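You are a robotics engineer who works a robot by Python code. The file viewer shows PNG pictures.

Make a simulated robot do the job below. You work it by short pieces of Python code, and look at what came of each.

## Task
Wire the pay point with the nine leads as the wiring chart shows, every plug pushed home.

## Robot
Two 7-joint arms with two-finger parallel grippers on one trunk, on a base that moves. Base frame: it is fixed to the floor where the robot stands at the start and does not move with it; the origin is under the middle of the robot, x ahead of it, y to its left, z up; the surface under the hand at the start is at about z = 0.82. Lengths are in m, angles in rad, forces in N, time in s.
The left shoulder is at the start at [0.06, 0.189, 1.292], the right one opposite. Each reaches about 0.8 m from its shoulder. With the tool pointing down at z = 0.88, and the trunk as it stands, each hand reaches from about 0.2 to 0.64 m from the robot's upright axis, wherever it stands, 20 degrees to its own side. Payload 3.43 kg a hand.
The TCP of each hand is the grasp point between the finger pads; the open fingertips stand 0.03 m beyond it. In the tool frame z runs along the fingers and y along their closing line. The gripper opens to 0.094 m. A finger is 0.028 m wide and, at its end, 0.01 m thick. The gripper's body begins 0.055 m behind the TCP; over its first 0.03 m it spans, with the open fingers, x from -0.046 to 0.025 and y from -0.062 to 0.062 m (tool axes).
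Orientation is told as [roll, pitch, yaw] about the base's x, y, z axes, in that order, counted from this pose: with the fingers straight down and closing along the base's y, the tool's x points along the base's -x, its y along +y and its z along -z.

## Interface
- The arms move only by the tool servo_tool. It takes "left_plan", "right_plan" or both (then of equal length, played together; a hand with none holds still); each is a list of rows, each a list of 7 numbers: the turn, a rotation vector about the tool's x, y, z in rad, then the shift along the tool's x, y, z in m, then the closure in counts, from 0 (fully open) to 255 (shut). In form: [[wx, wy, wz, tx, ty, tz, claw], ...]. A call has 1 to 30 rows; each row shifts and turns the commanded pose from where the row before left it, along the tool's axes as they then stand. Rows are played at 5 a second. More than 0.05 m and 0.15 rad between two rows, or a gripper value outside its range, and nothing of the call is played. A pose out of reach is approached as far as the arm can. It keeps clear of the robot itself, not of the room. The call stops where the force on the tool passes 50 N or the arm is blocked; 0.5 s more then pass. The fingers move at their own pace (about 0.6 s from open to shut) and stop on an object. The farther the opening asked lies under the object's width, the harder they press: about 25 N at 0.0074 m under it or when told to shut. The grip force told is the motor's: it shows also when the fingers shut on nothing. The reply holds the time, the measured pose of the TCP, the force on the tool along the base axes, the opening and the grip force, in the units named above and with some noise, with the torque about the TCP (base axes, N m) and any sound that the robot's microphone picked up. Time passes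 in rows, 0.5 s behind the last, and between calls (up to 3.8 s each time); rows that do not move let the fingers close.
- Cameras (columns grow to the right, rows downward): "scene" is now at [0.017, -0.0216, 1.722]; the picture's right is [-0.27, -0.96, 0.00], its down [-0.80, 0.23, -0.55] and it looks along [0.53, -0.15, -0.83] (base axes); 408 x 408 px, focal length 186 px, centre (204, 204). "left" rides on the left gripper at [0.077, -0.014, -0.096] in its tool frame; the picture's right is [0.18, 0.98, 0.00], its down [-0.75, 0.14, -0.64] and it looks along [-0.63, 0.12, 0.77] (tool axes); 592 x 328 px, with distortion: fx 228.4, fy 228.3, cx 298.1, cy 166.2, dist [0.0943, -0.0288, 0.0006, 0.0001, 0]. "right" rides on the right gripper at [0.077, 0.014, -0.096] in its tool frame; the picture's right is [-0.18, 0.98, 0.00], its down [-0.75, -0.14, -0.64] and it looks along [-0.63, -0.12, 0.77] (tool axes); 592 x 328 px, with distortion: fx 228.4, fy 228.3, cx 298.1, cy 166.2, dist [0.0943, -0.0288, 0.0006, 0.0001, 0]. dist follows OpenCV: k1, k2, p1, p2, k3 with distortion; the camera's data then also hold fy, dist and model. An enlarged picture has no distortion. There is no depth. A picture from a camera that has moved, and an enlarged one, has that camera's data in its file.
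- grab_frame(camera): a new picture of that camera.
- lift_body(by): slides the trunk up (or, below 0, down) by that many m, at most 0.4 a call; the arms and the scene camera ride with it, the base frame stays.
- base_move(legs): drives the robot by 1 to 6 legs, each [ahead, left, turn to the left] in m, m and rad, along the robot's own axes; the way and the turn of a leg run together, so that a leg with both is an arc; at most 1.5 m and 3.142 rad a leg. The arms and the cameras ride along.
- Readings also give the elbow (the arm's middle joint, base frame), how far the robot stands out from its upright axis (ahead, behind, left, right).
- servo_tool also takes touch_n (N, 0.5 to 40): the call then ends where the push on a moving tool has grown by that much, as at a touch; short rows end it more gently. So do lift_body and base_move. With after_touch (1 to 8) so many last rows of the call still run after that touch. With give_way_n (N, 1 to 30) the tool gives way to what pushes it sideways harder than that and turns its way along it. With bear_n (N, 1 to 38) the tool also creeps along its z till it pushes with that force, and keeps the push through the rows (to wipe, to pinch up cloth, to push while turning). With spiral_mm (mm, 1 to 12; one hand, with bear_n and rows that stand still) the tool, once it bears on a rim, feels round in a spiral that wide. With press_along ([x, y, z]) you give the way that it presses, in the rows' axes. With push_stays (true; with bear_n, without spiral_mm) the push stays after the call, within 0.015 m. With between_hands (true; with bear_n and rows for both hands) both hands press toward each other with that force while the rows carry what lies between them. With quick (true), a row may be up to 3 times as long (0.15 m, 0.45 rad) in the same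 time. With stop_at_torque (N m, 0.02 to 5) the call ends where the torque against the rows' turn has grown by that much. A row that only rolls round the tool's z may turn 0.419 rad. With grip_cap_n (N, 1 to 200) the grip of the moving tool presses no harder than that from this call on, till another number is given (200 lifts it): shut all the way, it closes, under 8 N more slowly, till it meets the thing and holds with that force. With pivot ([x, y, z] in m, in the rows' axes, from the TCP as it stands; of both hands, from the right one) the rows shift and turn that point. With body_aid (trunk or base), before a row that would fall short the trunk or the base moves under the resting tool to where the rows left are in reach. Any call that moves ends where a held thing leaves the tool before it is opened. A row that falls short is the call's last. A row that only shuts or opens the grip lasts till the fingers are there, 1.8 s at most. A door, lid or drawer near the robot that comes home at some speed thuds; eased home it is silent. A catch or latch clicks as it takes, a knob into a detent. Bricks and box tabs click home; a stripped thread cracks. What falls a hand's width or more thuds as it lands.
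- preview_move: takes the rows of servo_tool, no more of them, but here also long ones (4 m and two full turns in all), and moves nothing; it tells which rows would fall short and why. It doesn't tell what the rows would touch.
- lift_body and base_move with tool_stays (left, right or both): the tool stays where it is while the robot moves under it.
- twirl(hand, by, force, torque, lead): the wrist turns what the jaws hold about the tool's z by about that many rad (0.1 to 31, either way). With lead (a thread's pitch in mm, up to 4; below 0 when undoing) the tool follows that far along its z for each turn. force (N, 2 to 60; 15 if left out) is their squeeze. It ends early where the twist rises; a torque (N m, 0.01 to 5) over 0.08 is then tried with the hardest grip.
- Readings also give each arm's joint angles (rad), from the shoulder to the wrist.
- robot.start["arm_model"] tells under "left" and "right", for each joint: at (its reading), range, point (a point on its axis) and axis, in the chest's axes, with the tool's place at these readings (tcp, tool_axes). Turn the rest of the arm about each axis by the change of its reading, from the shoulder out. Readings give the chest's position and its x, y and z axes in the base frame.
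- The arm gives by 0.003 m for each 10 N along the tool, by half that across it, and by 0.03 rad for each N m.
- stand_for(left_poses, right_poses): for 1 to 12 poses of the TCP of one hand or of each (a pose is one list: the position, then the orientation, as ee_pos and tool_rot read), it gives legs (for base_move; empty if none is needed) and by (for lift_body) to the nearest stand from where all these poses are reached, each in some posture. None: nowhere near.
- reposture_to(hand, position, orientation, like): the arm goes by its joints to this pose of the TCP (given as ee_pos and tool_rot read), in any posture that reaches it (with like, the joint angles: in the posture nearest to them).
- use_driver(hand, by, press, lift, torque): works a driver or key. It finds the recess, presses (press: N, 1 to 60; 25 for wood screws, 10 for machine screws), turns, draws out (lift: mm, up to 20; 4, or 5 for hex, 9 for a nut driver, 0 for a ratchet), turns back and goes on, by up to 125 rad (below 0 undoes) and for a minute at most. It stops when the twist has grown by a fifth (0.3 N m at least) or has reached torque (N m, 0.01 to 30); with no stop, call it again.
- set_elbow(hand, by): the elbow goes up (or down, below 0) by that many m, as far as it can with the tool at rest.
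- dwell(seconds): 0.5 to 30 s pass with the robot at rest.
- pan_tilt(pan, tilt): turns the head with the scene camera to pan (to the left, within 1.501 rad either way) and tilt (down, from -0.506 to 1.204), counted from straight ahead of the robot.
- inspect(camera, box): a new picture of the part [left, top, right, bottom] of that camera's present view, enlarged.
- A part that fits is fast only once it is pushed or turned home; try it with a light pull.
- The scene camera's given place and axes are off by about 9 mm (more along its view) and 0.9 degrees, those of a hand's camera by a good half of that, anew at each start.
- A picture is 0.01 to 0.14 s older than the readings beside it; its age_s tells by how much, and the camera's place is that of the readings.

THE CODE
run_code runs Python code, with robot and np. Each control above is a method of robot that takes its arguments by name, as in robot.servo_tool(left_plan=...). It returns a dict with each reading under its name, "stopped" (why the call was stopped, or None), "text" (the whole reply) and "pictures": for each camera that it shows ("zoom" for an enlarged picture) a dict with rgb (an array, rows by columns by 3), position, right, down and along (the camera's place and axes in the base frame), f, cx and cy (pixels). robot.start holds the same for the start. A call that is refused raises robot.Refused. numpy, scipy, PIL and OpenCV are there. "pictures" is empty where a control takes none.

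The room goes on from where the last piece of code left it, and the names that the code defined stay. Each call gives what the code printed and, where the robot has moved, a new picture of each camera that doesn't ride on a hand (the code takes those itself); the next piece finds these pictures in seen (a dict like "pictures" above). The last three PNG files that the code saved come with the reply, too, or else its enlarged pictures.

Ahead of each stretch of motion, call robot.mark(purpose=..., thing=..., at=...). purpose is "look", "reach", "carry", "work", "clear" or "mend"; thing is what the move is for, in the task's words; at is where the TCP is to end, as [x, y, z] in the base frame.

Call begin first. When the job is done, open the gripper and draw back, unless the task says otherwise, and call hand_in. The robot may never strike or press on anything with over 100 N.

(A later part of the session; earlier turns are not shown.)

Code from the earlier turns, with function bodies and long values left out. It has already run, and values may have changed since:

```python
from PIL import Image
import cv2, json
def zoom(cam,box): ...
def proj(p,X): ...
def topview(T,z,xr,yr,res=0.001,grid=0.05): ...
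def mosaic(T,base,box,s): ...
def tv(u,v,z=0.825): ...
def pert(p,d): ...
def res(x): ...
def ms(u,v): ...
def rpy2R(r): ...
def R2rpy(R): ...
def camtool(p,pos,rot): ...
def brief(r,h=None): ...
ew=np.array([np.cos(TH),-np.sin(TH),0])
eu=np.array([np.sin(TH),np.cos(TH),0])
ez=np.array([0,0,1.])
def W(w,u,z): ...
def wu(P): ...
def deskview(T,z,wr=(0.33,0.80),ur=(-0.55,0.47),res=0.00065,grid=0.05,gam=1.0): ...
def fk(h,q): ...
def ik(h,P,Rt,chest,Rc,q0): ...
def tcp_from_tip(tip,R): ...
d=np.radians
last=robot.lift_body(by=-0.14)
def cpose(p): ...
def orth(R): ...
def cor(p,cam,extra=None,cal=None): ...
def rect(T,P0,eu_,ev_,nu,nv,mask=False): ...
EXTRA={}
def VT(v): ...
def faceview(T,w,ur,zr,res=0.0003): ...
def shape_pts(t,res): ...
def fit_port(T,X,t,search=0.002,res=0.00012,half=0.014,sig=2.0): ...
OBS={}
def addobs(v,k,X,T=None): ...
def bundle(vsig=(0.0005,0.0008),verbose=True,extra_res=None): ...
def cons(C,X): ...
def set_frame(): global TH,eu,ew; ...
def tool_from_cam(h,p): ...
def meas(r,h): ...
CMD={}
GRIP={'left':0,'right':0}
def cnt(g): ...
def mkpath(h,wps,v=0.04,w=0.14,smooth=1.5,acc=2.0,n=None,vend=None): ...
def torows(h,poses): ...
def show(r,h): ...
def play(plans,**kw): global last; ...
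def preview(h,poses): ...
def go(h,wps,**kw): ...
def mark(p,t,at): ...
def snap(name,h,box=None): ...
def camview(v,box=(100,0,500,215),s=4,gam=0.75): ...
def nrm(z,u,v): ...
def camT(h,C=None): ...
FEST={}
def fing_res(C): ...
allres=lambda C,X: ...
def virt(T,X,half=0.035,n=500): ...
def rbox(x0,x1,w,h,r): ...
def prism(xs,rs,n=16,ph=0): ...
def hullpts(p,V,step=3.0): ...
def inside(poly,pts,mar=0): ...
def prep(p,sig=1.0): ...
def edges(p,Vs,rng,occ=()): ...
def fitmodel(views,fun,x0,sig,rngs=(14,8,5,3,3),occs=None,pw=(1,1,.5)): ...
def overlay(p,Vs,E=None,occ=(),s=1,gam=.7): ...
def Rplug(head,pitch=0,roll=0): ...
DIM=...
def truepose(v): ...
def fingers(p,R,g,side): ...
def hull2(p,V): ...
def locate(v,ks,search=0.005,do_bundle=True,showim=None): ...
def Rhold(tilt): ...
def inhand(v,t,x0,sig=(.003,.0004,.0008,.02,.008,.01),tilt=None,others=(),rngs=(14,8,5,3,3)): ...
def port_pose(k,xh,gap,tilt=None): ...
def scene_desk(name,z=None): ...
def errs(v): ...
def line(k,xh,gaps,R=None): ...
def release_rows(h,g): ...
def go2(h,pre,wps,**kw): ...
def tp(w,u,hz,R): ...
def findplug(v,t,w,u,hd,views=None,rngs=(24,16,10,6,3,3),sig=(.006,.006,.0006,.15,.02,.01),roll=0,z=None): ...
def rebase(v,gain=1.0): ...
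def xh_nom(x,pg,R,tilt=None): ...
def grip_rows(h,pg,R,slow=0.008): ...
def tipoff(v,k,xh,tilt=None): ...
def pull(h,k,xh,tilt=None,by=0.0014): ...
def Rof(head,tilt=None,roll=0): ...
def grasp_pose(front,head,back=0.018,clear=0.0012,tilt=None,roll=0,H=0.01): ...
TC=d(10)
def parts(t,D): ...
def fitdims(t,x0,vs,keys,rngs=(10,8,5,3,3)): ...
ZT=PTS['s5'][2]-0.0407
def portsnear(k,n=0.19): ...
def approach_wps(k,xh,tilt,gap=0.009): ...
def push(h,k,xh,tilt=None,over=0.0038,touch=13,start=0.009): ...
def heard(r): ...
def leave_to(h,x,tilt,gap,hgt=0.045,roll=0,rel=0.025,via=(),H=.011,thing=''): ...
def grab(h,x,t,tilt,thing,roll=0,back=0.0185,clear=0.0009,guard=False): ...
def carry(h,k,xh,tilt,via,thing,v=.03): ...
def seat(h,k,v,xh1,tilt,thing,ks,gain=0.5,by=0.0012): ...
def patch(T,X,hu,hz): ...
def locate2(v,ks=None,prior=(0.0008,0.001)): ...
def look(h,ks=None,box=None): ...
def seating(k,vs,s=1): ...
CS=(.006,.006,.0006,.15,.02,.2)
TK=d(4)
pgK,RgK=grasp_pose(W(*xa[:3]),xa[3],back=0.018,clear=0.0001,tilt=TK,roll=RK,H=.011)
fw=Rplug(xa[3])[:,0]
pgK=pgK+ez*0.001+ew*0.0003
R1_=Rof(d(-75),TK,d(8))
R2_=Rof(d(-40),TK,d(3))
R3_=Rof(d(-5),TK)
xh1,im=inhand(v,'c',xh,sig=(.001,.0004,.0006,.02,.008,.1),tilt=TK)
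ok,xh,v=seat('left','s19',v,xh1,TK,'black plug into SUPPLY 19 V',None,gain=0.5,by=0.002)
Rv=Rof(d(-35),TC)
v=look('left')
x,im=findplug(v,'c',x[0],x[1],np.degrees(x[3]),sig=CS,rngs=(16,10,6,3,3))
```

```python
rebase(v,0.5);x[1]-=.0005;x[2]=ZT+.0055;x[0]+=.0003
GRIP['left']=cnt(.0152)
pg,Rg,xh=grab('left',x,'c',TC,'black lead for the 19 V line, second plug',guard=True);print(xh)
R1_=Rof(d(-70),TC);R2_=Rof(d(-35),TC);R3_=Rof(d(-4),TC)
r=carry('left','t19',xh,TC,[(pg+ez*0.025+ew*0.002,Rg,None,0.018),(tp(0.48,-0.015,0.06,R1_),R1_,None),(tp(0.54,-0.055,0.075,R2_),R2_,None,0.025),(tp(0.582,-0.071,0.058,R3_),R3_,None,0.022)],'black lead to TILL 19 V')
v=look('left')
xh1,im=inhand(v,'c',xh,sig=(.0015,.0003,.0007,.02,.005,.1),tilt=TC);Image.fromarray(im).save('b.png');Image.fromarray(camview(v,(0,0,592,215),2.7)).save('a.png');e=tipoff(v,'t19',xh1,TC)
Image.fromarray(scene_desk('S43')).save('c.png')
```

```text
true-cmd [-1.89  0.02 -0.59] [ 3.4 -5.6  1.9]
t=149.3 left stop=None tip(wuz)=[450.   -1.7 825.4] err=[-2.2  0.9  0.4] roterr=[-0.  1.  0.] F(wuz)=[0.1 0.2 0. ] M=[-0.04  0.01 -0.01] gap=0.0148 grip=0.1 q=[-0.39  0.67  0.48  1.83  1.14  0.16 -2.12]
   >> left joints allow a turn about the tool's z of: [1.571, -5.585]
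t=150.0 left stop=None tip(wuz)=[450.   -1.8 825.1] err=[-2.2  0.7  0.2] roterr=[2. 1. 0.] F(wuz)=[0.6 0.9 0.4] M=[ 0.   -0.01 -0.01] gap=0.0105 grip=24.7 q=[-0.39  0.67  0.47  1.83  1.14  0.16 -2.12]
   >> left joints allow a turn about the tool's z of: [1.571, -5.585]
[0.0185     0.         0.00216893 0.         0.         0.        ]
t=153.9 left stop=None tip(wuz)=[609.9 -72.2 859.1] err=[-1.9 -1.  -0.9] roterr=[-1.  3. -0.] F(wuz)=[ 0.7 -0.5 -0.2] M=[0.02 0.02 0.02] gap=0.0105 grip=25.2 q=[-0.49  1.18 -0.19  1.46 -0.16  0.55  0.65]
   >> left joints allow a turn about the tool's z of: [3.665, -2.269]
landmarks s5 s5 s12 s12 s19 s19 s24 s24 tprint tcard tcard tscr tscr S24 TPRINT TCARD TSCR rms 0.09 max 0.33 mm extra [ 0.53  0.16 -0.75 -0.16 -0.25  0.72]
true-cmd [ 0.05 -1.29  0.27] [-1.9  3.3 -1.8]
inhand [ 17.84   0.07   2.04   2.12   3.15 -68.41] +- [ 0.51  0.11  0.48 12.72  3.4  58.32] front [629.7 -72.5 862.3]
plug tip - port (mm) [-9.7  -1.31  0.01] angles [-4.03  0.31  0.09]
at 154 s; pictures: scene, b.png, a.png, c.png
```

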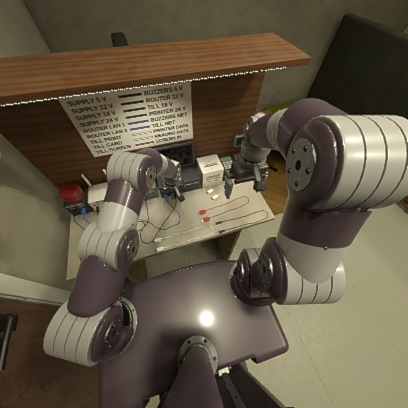

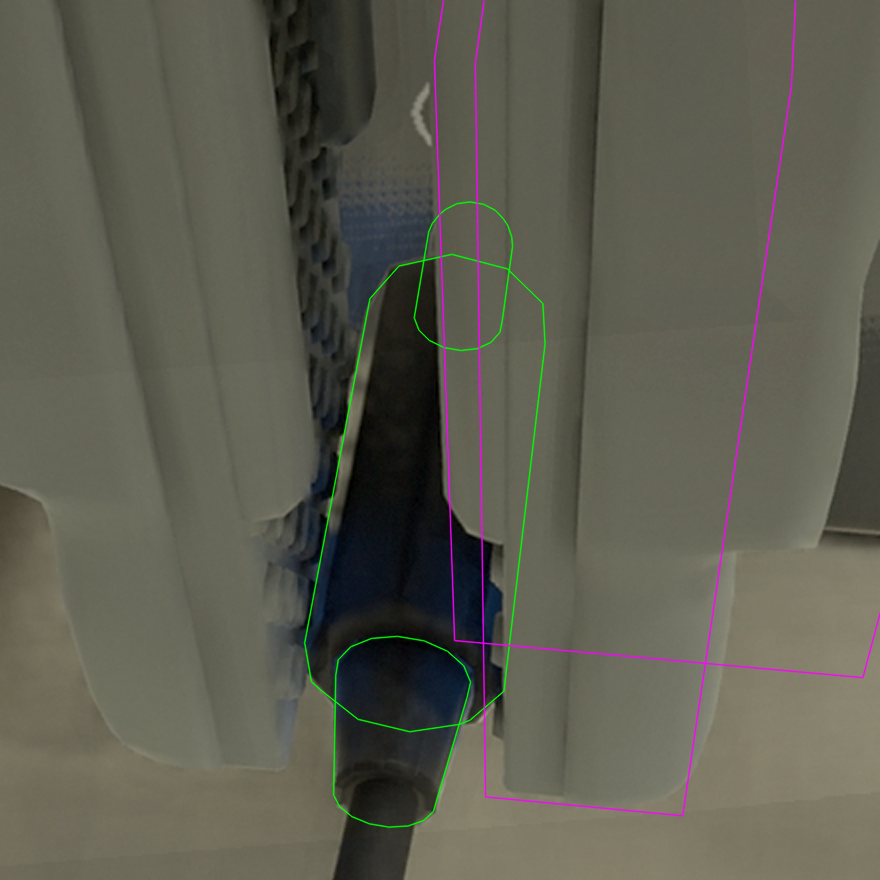

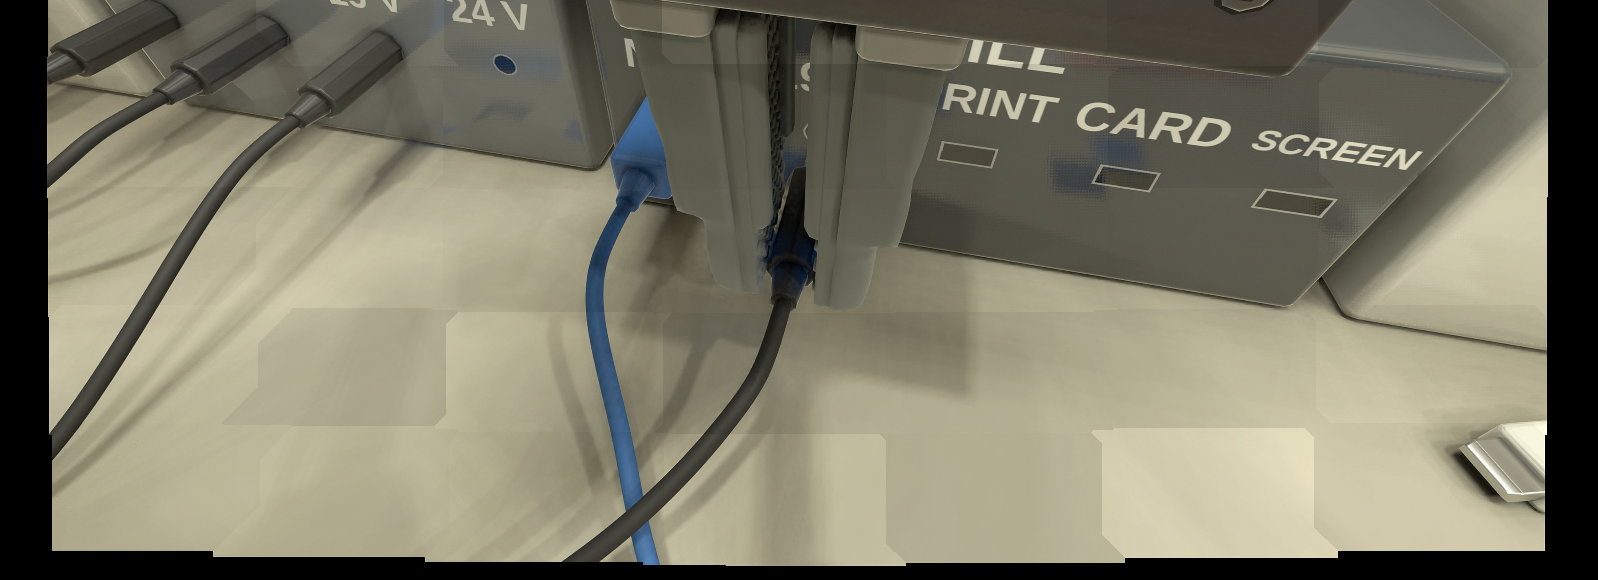

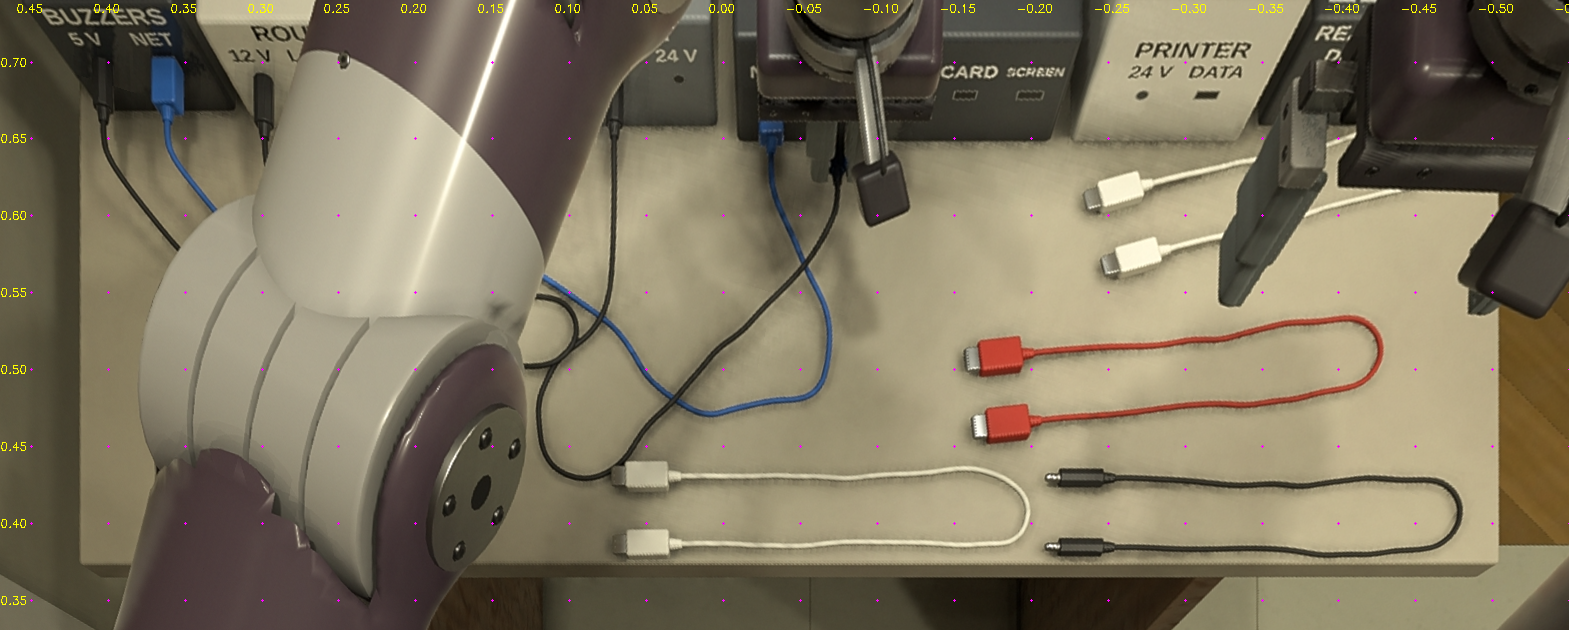

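```python
ok,xh,v=seat('left','t19',v,xh1,TC,'black plug into TILL 19 V',None,gain=0.7,by=0.0018)
Image.fromarray(scene_desk('S45')).save('c.png')
```

```text
true-cmd [ 0.05 -1.29  0.27] [-1.9  3.3 -1.8]
t=156.5 left stop=None tip(wuz)=[630.  -71.8 859.7] err=[-4.4 -0.6 -0.4] roterr=[ 1. 12. -2.] F(wuz)=[-11.2  -1.2   4. ] M=[-0.01  0.23 -0.03] gap=0.0106 grip=25.1 q=[-0.46  1.24 -0.21  1.35 -0.13  0.62  0.6 ]
   >> left joints allow a turn about the tool's z of: [3.491, -2.269] | heard: snap
landmarks s12 s12 s19 s19 s24 s24 tprint tprint tcard tcard tscr tscr S24 TPRINT TCARD TSCR rms 0.08 max 0.28 mm extra [-0.43  1.07  0.42 -0.25 -0.38 -1.21]
true-cmd [-3.91  0.14  0.84] [-2.  12.9 -1.2]
plug tip - port (mm) [8.98 0.05 0.42] angles [-0.11  0.74 -0.07]
t=157.4 left stop=None tip(wuz)=[630.1 -71.8 859.4] err=[ 0.9 -0.5 -0.7] roterr=[-2.  3.  1.] F(wuz)=[1.9 0.  0.2] M=[ 0.03 -0.02  0.06] gap=0.0106 grip=25.2 q=[-0.47  1.23 -0.21  1.37 -0.14  0.6   0.62]
   >> left joints allow a turn about the tool's z of: [3.491, -2.269]
mean force None
at 157 s; pictures: scene, a.png, c.png
```

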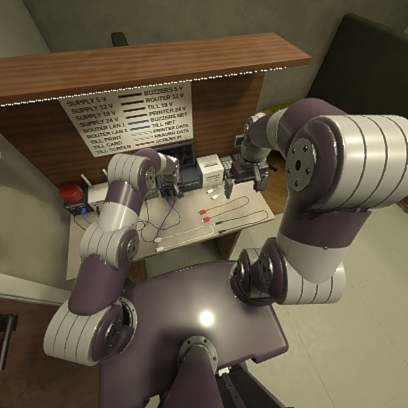

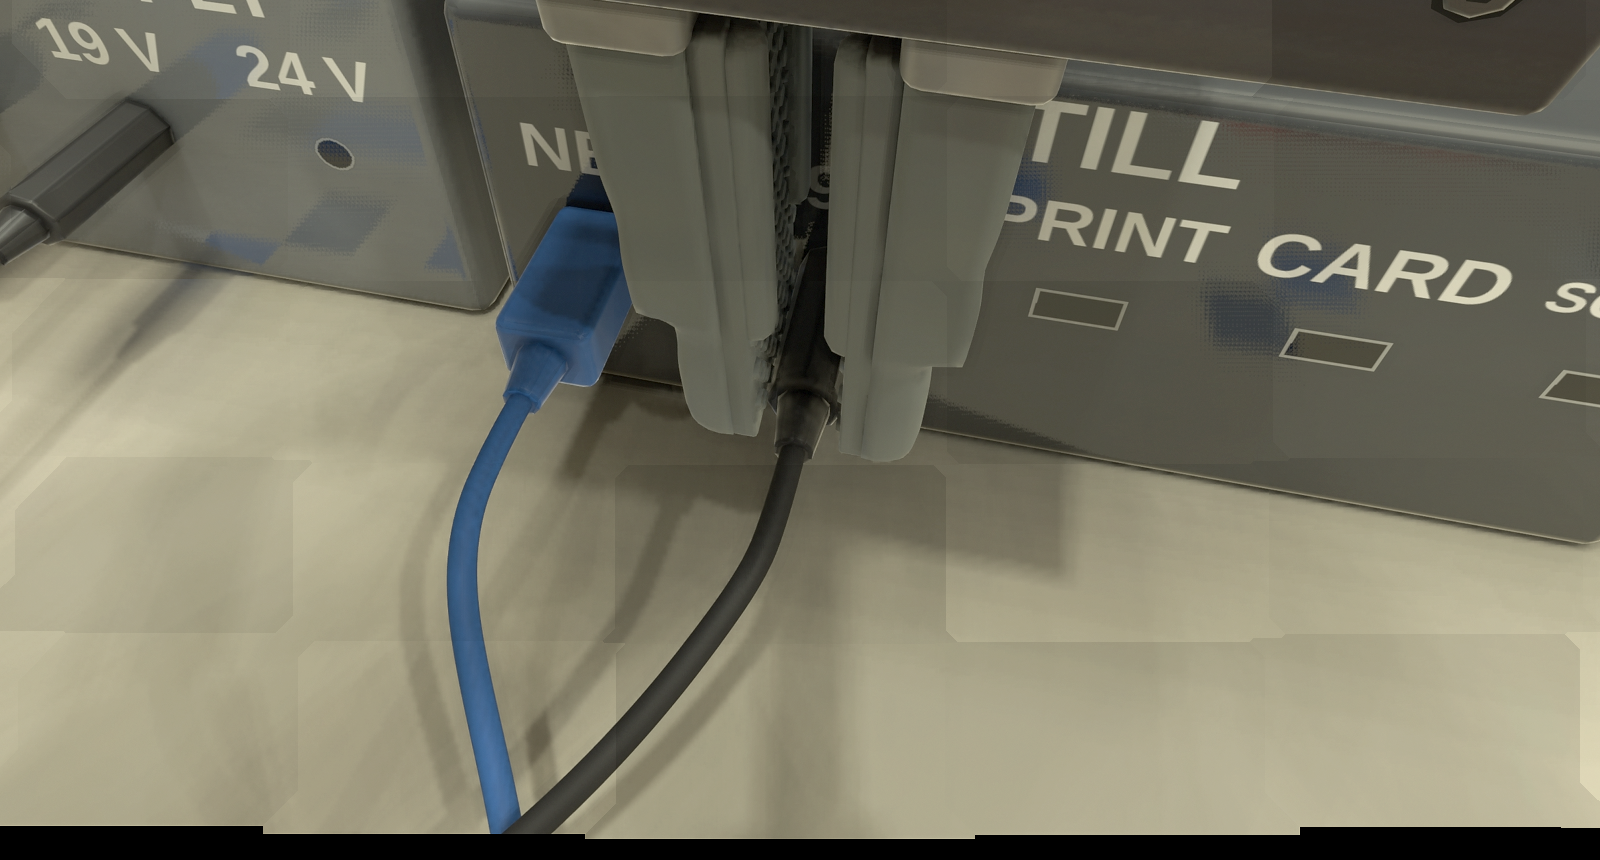

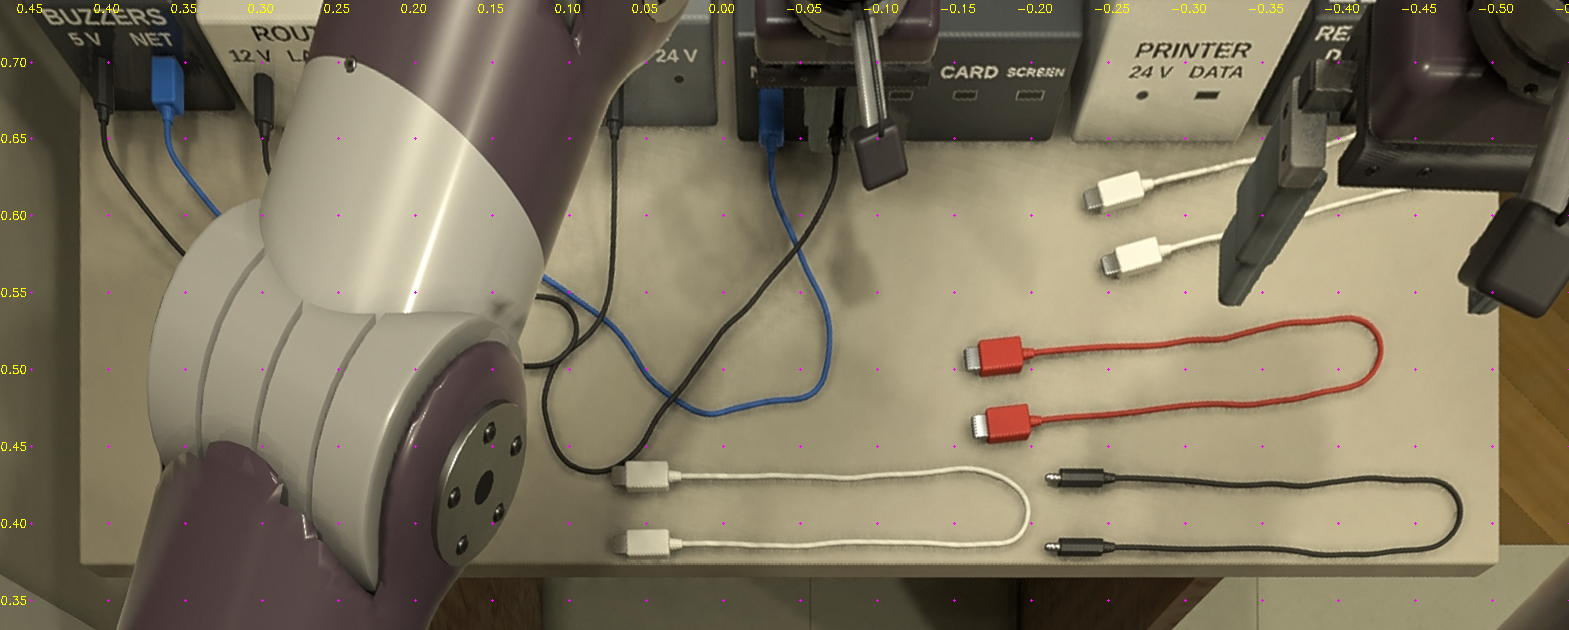

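```python
snap('R46','right');locate2('R46');rebase('R46',0.6)
xx,im=fitdims('u',np.array([.5655,-.2550,ZT+.004,d(104.9),0,0]),['R46','R0','R1'],['L','W','H'],rngs=(8,5,3,3))
x=xx[:6]
TU=d(10)
pg,Rg=grasp_pose(W(*x[:3]),x[3],tilt=TU,H=.008);ph=pg-0.045*Rg[:,2]
psR=mkpath('right',[(ph+ez*0.02,Rg,cnt(.03)),(ph,Rg,cnt(.03),0.015)],smooth=2);preview('right',psR)
p0,R0_=CMD['left'];RL=Rof(d(-25),d(10));pL=tp(0.46,0.27,0.17,RL)
pre=release_rows('left',0.021);keep=GRIP['left'];GRIP['left']=pre[0][2]
psL=pre+mkpath('left',[(p0+ez*0.035-ew*0.014,R0_,None,0.02),(tp(0.56,0.02,0.12,R0_),R0_,cnt(.04)),(pL,RL,0)],smooth=2,n=len(psR)-1);GRIP['left']=keep
print(len(psL),len(psR));preview('left',psL);Image.fromarray(im).save('b.png')
```

```text
landmarks s5 s5 s12 s12 s19 s19 tcard tscr tscr p24 p24 pdata pdata rdata rdata scr scr rms 0.03 max 0.08 mm extra [-0.63 -0.08 -0.04  0.38 -0.13  0.57]
true-cmd [ 1.01 -1.09 -0.69] [ 1.1  0.9 -0.1]
u [ 567.7 -256.3  825.5] [105.1  -0.6  -0.2] {'L': 26.46, 'W': 17.9, 'H': 8.99} [0.12 0.04 0.22 4.76 8.86 9.44 0.08 0.17 0.33]
preview: every row is in reach
17 17
preview: every row is in reach
at 157 s; pictures: scene, b.png
```

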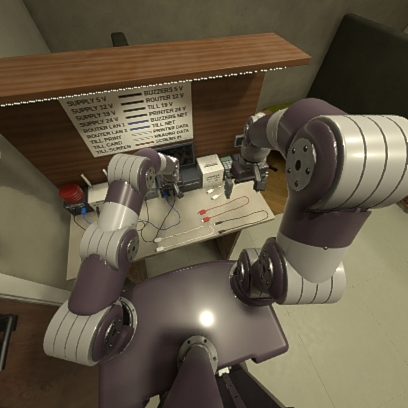

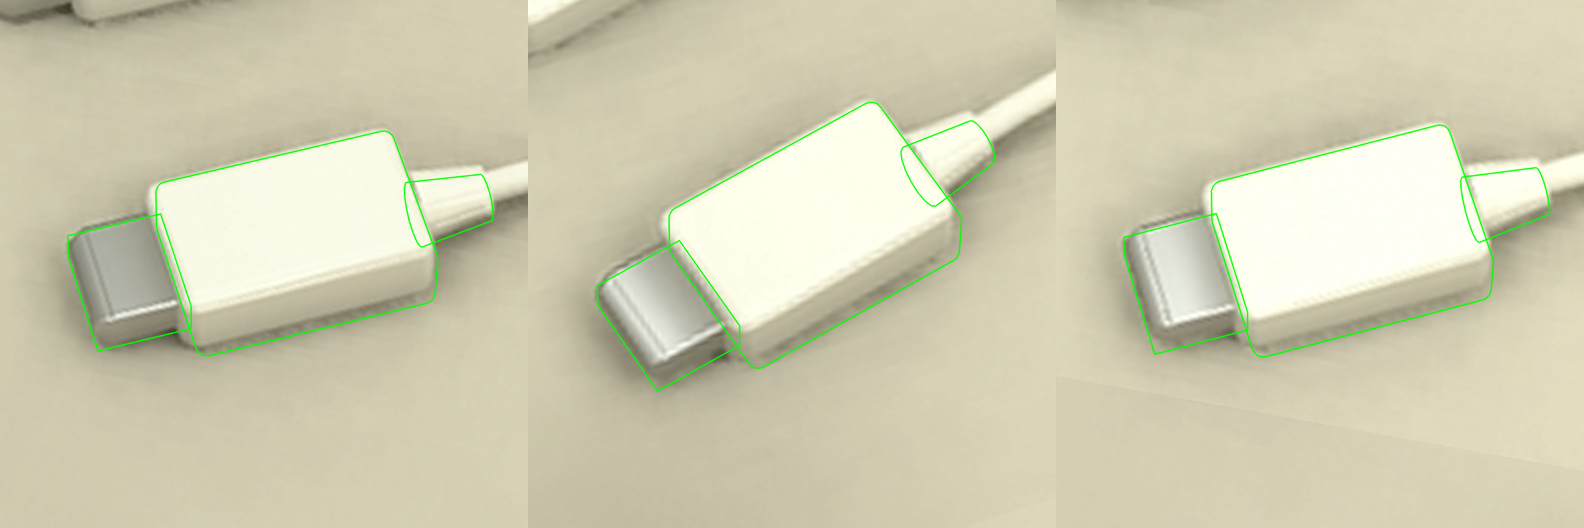

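```python
mark('reach','white lead for the card reader, near plug',ph)
r=play({'left':psL,'right':psR})
v=look('right');Image.fromarray(camview(v)).save('a.png')
xx,im=fitdims('u',x,[v,'R46','R0'],['L','W','H','l','w','h'],rngs=(12,8,5,3,3));Image.fromarray(im).save('b.png')
Image.fromarray(scene_desk('S47')).save('c.png')
```

```text
t=161.9 left stop=None tip(wuz)=[458.3 271.  991.2] err=[-1.7  1.1 -0.5] roterr=[-5.  1.  4.] F(wuz)=[ 0.7  0.2 -0.2] M=[-0.01 -0.    0.03] gap=0.0934 grip=0.1 q=[ 0.41  0.36 -0.    2.29  0.35  0.39 -1.13]
   >> left joints allow a turn about the tool's z of: [1.92, -4.014] | right joints allow a turn about the tool's z of: [5.236, -0.698]
t=161.9 right stop=None tip(wuz)=[ 573.3 -279.1  871.5] err=[-1.2  2.1  2. ] roterr=[-1. -1.  1.] F(wuz)=[ 0.  -0.2  0. ] M=[-0.02 -0.01  0.  ] gap=0.0302 grip=0.1 q=[ 0.22  0.82  0.38  1.27  0.22  0.77 -2.26]
   >> left joints allow a turn about the tool's z of: [1.92, -4.014] | right joints allow a turn about the tool's z of: [5.236, -0.698]
landmarks p24 p24 pdata pdata P24 PDATA rms 0.15 max 0.27 mm extra [-1.71  0.91 -1.44  0.3  -0.54 -0.48]
true-cmd [-1.1   0.86  2.13] [-1.4 -0.8  1.2]
u [ 568.6 -255.8  825.1] [104.9   1.1  -0.4] {'L': 26.74, 'W': 16.96, 'H': 8.44, 'l': 9.69, 'w': 12.03, 'h': 4.37} [0.03 0.05 0.07 2.13 4.39 7.69 0.07 0.07 0.16 0.07 0.12 0.24]
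at 162 s; pictures: scene, a.png, b.png, c.png
```

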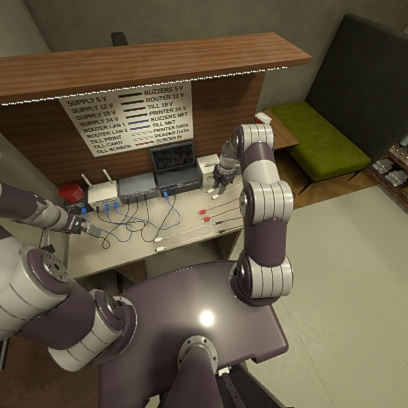

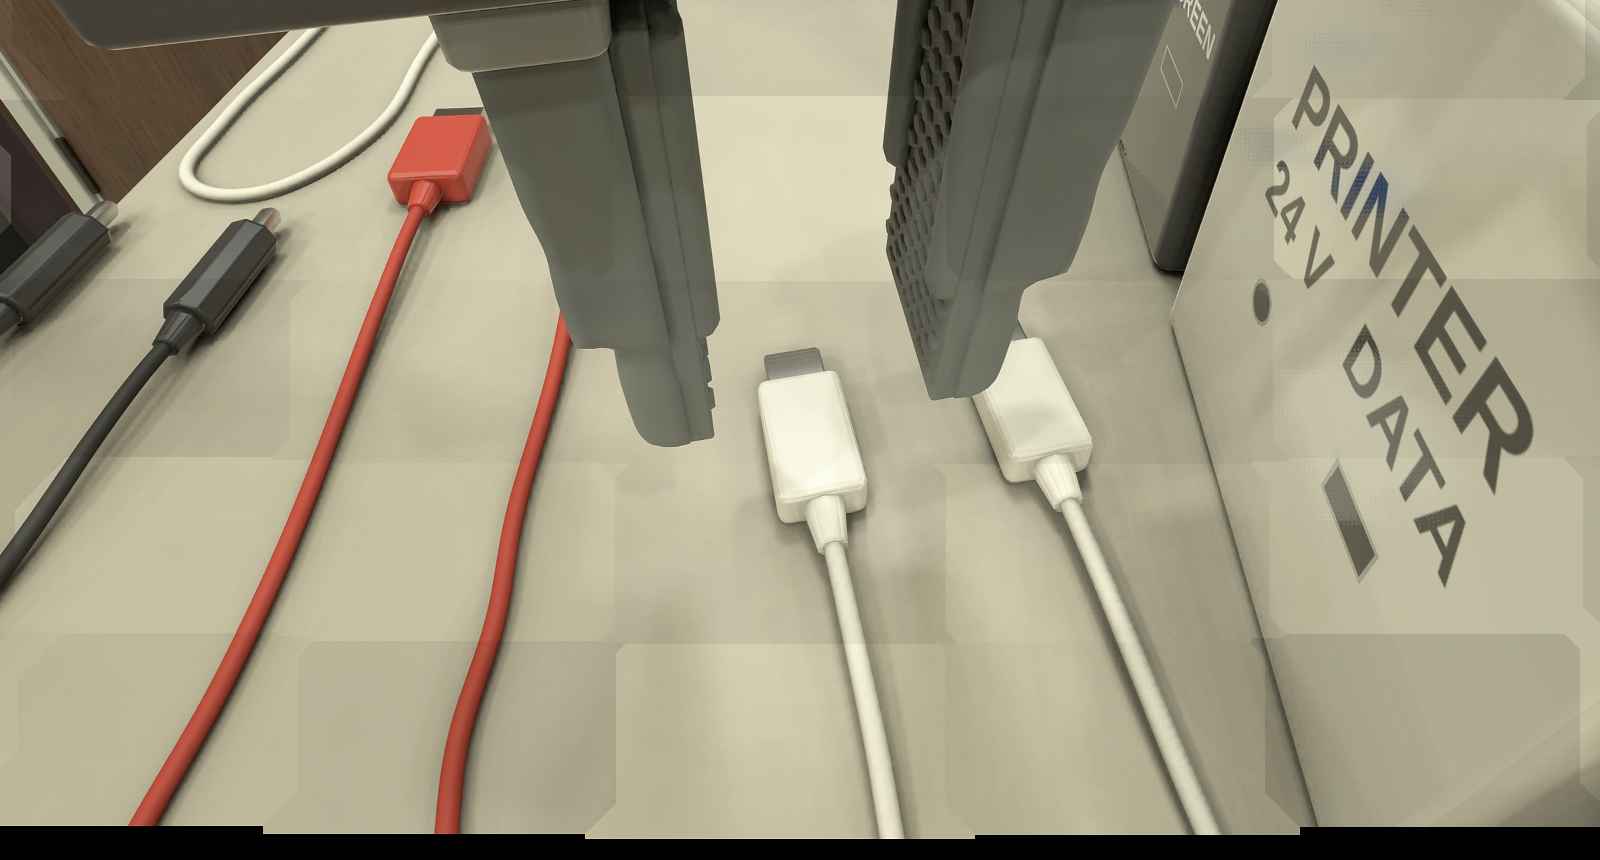

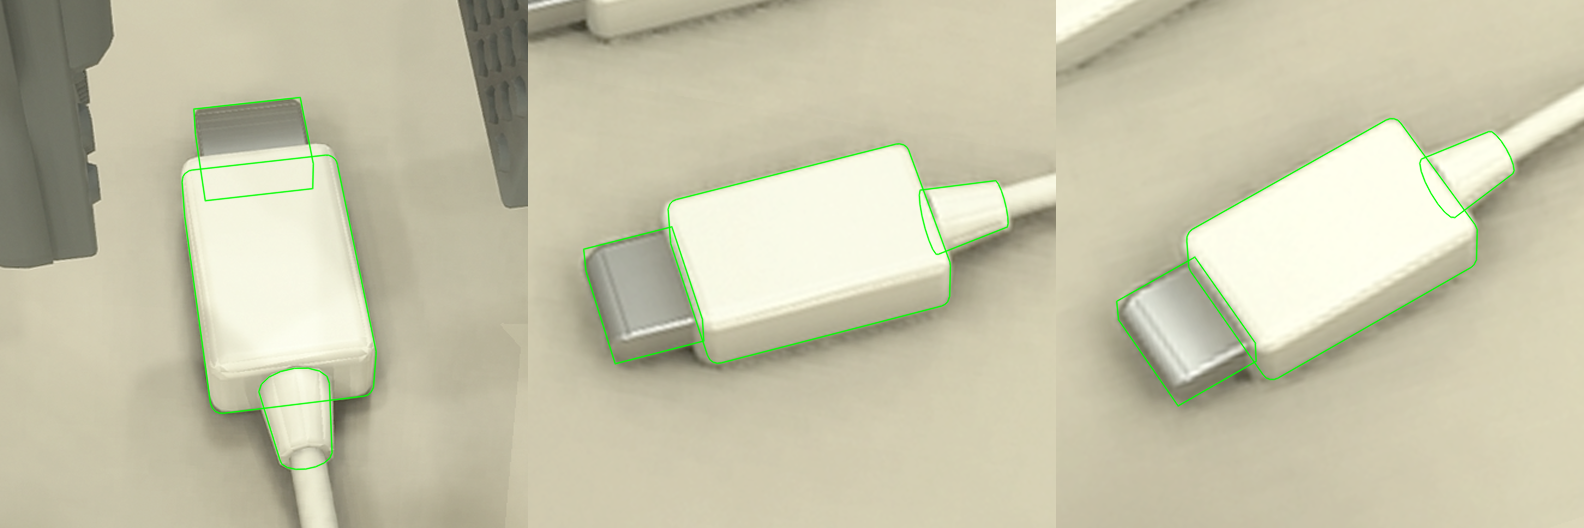

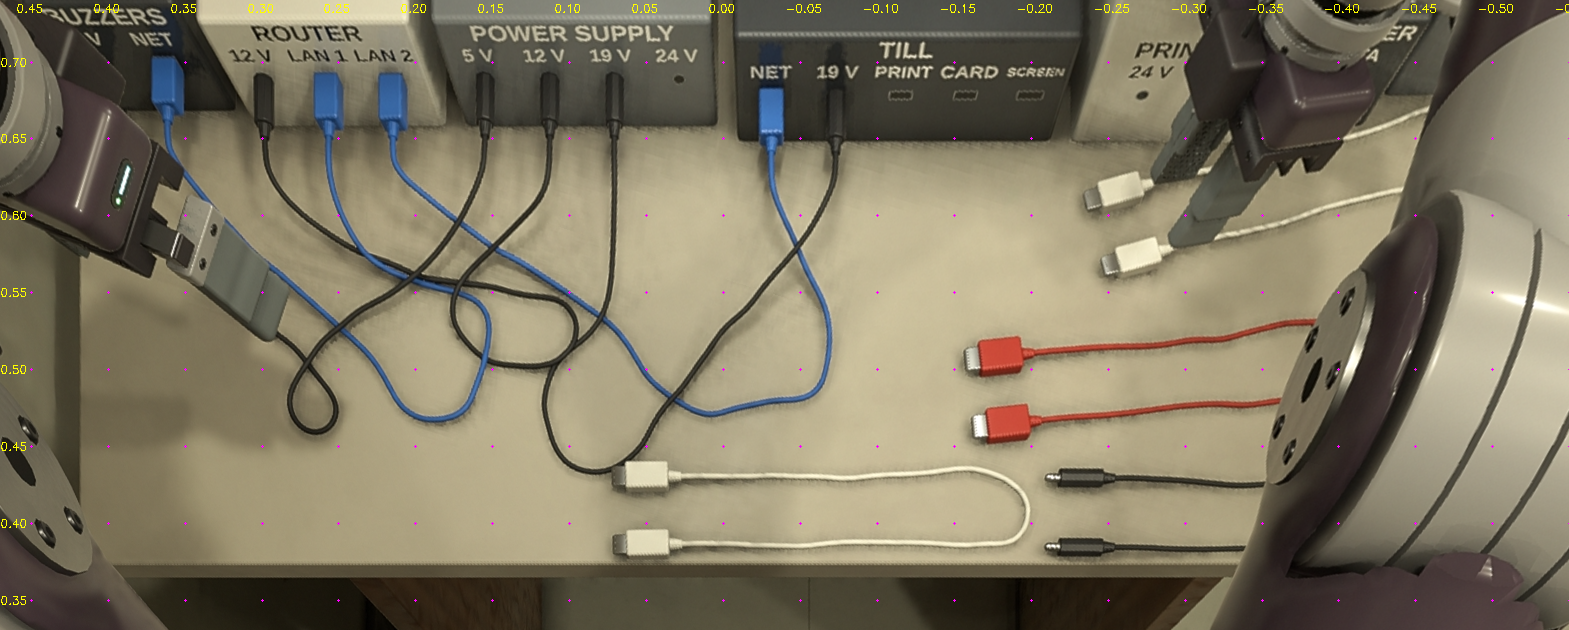

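```python
print(v)
z=zoom('right',[250,85,360,146]);Z4=z
im=cv2.resize((255*(z['rgb']/255.)**0.8).astype(np.uint8),None,fx=2.6,fy=2.6,interpolation=cv2.INTER_CUBIC)
zt=dict(z);o,R=camT('right');zt['position']=o;zt['right'],zt['down'],zt['along']=R.T
g=last['right_finger_gap']
for sy in(-1,1):
    for k in 'rs':
        q=proj(zt,FEST[k]*[1,sy,1]+[0,sy*g/2,0])[0]*2.6;print(sy,k,q.round(1));cv2.circle(im,(int(q[0]),int(q[1])),2,(255,0,0),-1)
Image.fromarray(im).save('a.png')
EXTRA.pop(v);vis=locate(v,['tscr','p24','pdata'],do_bundle=False)
```

```text
R45
-1 r [231.3 412.4]
-1 s [153.  421.8]
1 r [1004.4  281.5]
1 s [1088.   263.3]
tscr [ 0.    4.6  -4.89] 0.16 -0.09 0.88 ok
p24 [-0.    4.23 -5.19] 0.31 0.05 1.0 ok
pdata [ 0.    2.88 -5.25] 0.3 0.03 1.0 ok
at 162 s; pictures: a.png
```

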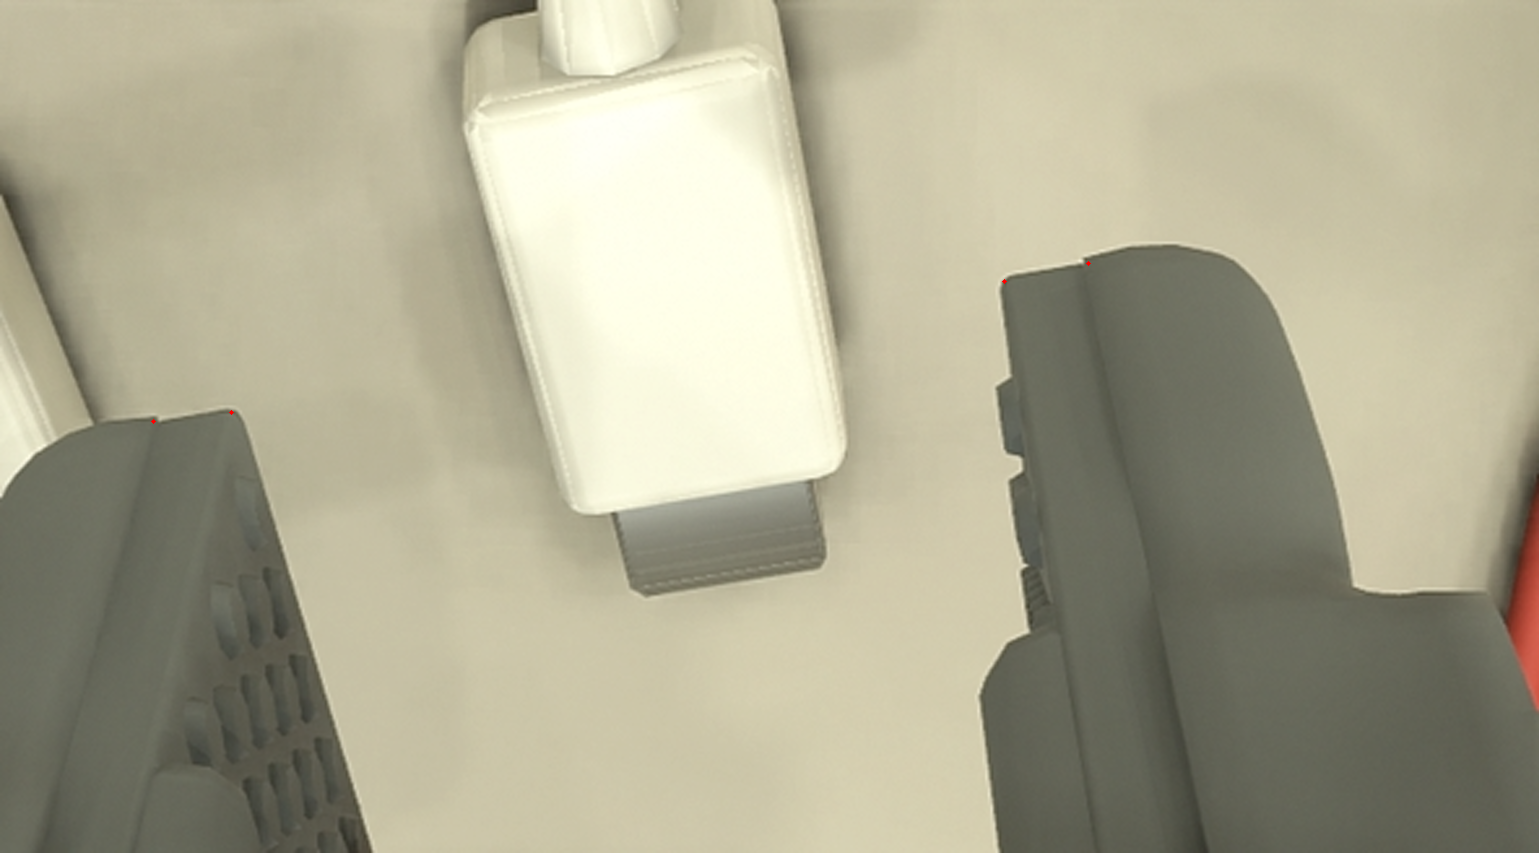

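```python
for k in('tscr','p24','pdata'): OBS.pop((v,k),None)
locate2(v,prior=(0.0012,0.001))
def parts(t,D):
    if t=='c':
        rr=D['w']/2;an=np.linspace(0,np.pi/2,6);Rb=D['W']/2/np.cos(np.pi/D['n'])
        body=prism([-D['L'],-D['L']+.0008,-.0002,0],[Rb-.0008,Rb,Rb,Rb-.0002],D['n'],D['ph']);tong=prism([0]+list(D['l']-rr+rr*np.sin(an)),[rr]+list(rr*np.cos(an)+1e-5))
    else:
        body=rbox(-D['L'],0,D['W'],D['H'],D['r']);c=D.get('ch',0)
        tong=rbox(0,D['l'],D['w'],D['h'],0) if not c else np.vstack([rbox(0,D['l']-c,D['w'],D['h'],0),rbox(0,D['l'],D['w']-1.4*c,D['h']-1.4*c,0)])
    rel=prism([-D['L'],-D['L']-D.get('rl',.008)],[D.get('r0',.0036),D.get('r1',.0026)])
    return [body,tong,rel]
DIM['u'].update(L=.0279,W=.017,H=.008,l=.0092,ch=.001);x0=xx[:6].copy();x0[1]+=.0013;x0[0]-=.0003;x0[4]=0
xx,im=fitdims('u',x0,[v,'R46','R0'],['L','W','H','l','w','h'],rngs=(4,3,3));Image.fromarray(im).save('b.png')
```

```text
landmarks p24 p24 pdata pdata P24 PDATA rms 0.15 max 0.28 mm extra [-1.7   0.95 -1.54  0.39 -0.29 -0.37]
u [ 568.1 -254.5  825.3] [105.1   0.7   0. ] {'L': 28.13, 'W': 16.85, 'H': 8.68, 'l': 8.47, 'w': 11.92, 'h': 4.62} [0.03 0.08 0.07 2.04 4.22 7.07 0.1  0.06 0.15 0.1  0.11 0.24]
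at 162 s; pictures: b.png
```

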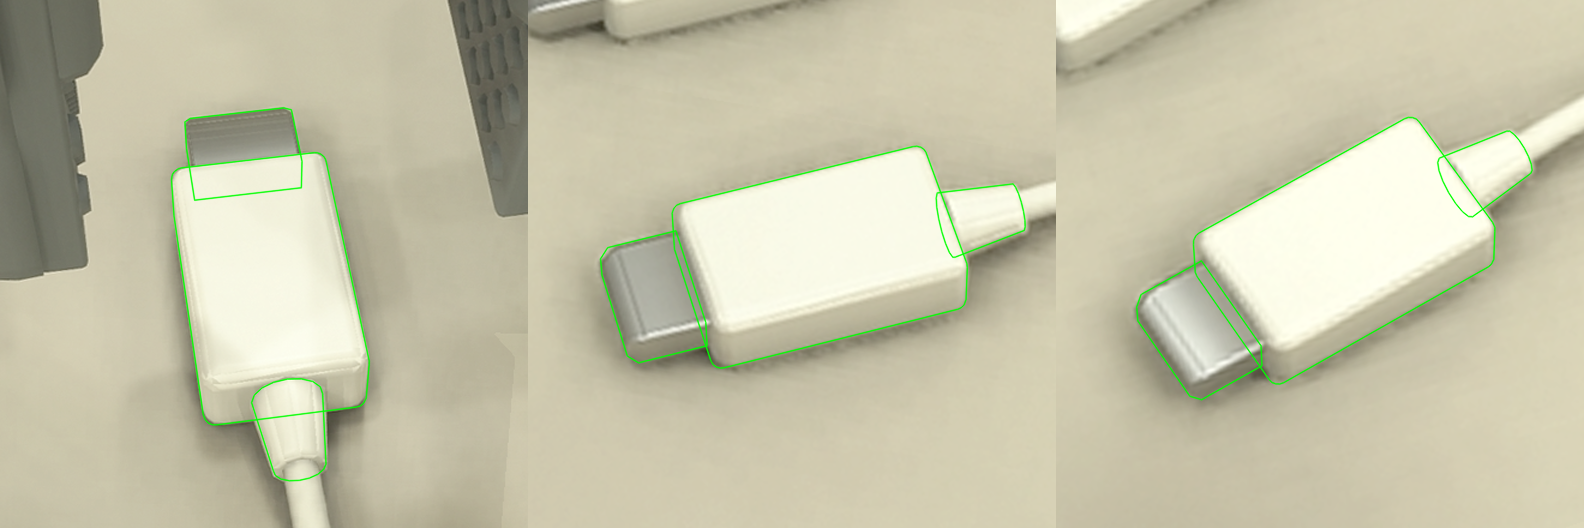

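```python
DIM['u'].update(L=.028,W=.0169,H=.0086,l=.0086,w=.012,h=.0045,ch=.001)
x=xx[:6];rebase(v,0.6)
pg,Rg,xh=grab('right',x,'u',TU,'white lead for the card reader, near plug',guard=True,clear=0.0007);print(xh)
v=look('right')
R1_=Rof(d(85),TU);R2_=Rof(d(42),TU);R3_=Rof(d(6),TU)
r=carry('right','rdata',xh,TU,[(pg+ez*0.025-ew*0.004,Rg,None,0.018),(tp(0.555,-0.295,0.052,R1_),R1_,None),(tp(0.56,-0.352,0.06,R2_),R2_,None),(tp(0.592,-0.382,0.05,R3_),R3_,None)],'white lead to READER DATA')
v=look('right')
xh1,im=inhand(v,'u',xh,sig=(.0015,.0003,.0008,.02,.006,.01),tilt=TU);Image.fromarray(im).save('b.png');Image.fromarray(camview(v,(0,0,592,215),2.7)).save('a.png');e=tipoff(v,'rdata',xh1,TU)
Image.fromarray(scene_desk('S48')).save('c.png')
```

```text
true-cmd [-1.14  0.8   2.22] [-1.5 -0.5  1.3]
t=164.2 right stop=None tip(wuz)=[ 572.1 -272.7  823.5] err=[-0.8 -0.3 -1.3] roterr=[0. 1. 1.] F(wuz)=[-0.4  0.2  0.1] M=[-0.    0.02  0.  ] gap=0.0302 grip=0.0 q=[ 0.21  0.92  0.41  1.22  0.24  0.7  -2.27]
   >> right joints allow a turn about the tool's z of: [5.236, -0.698]
t=164.7 right stop=None tip(wuz)=[ 572.1 -272.4  823.5] err=[-0.8 -0.  -1.3] roterr=[0. 1. 1.] F(wuz)=[-0.2 -0.1 -0.3] M=[-0.02 -0.03  0.  ] gap=0.0160 grip=24.9 q=[ 0.21  0.92  0.41  1.22  0.24  0.7  -2.26]
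   >> right joints allow a turn about the tool's z of: [5.236, -0.698]
[0.0185     0.         0.00053725 0.         0.         0.        ]
landmarks p24 pdata pdata P24 PDATA rms 0.16 max 0.31 mm extra [-1.16  1.52 -0.93  0.23 -0.47 -0.33]
true-cmd [-0.53  0.96  0.66] [-1.   2.4  1.9]
t=169.0 right stop=None tip(wuz)=[ 622.6 -382.4  860.2] err=[-0.3  0.4 -1.5] roterr=[-1.  1.  2.] F(wuz)=[ 0.4 -0.8 -1.2] M=[ 0.02 -0.01  0.  ] gap=0.0161 grip=25.4 q=[ 0.35  0.93  0.3   1.21  0.12  0.55 -0.48]
   >> right joints allow a turn about the tool's z of: [3.491, -2.443]
landmarks p24 p24 pdata pdata scr P24 PDATA SCR rms 0.09 max 0.29 mm extra [-0.27  1.36  0.1  -0.17  0.11  0.83]
true-cmd [ 0.5   0.53 -0.9 ] [-1.9  0.7  1.8]
inhand [17.49  0.16  0.49  6.29  2.33 -2.26] +- [ 0.49  0.11  0.45 10.87  3.05  8.84] front [ 640.9 -382.2  861.3]
plug tip - port (mm) [-9.54  0.71 -1.03] angles [-0.24  0.4   0.24]
at 169 s; pictures: scene, b.png, a.png, c.png
```

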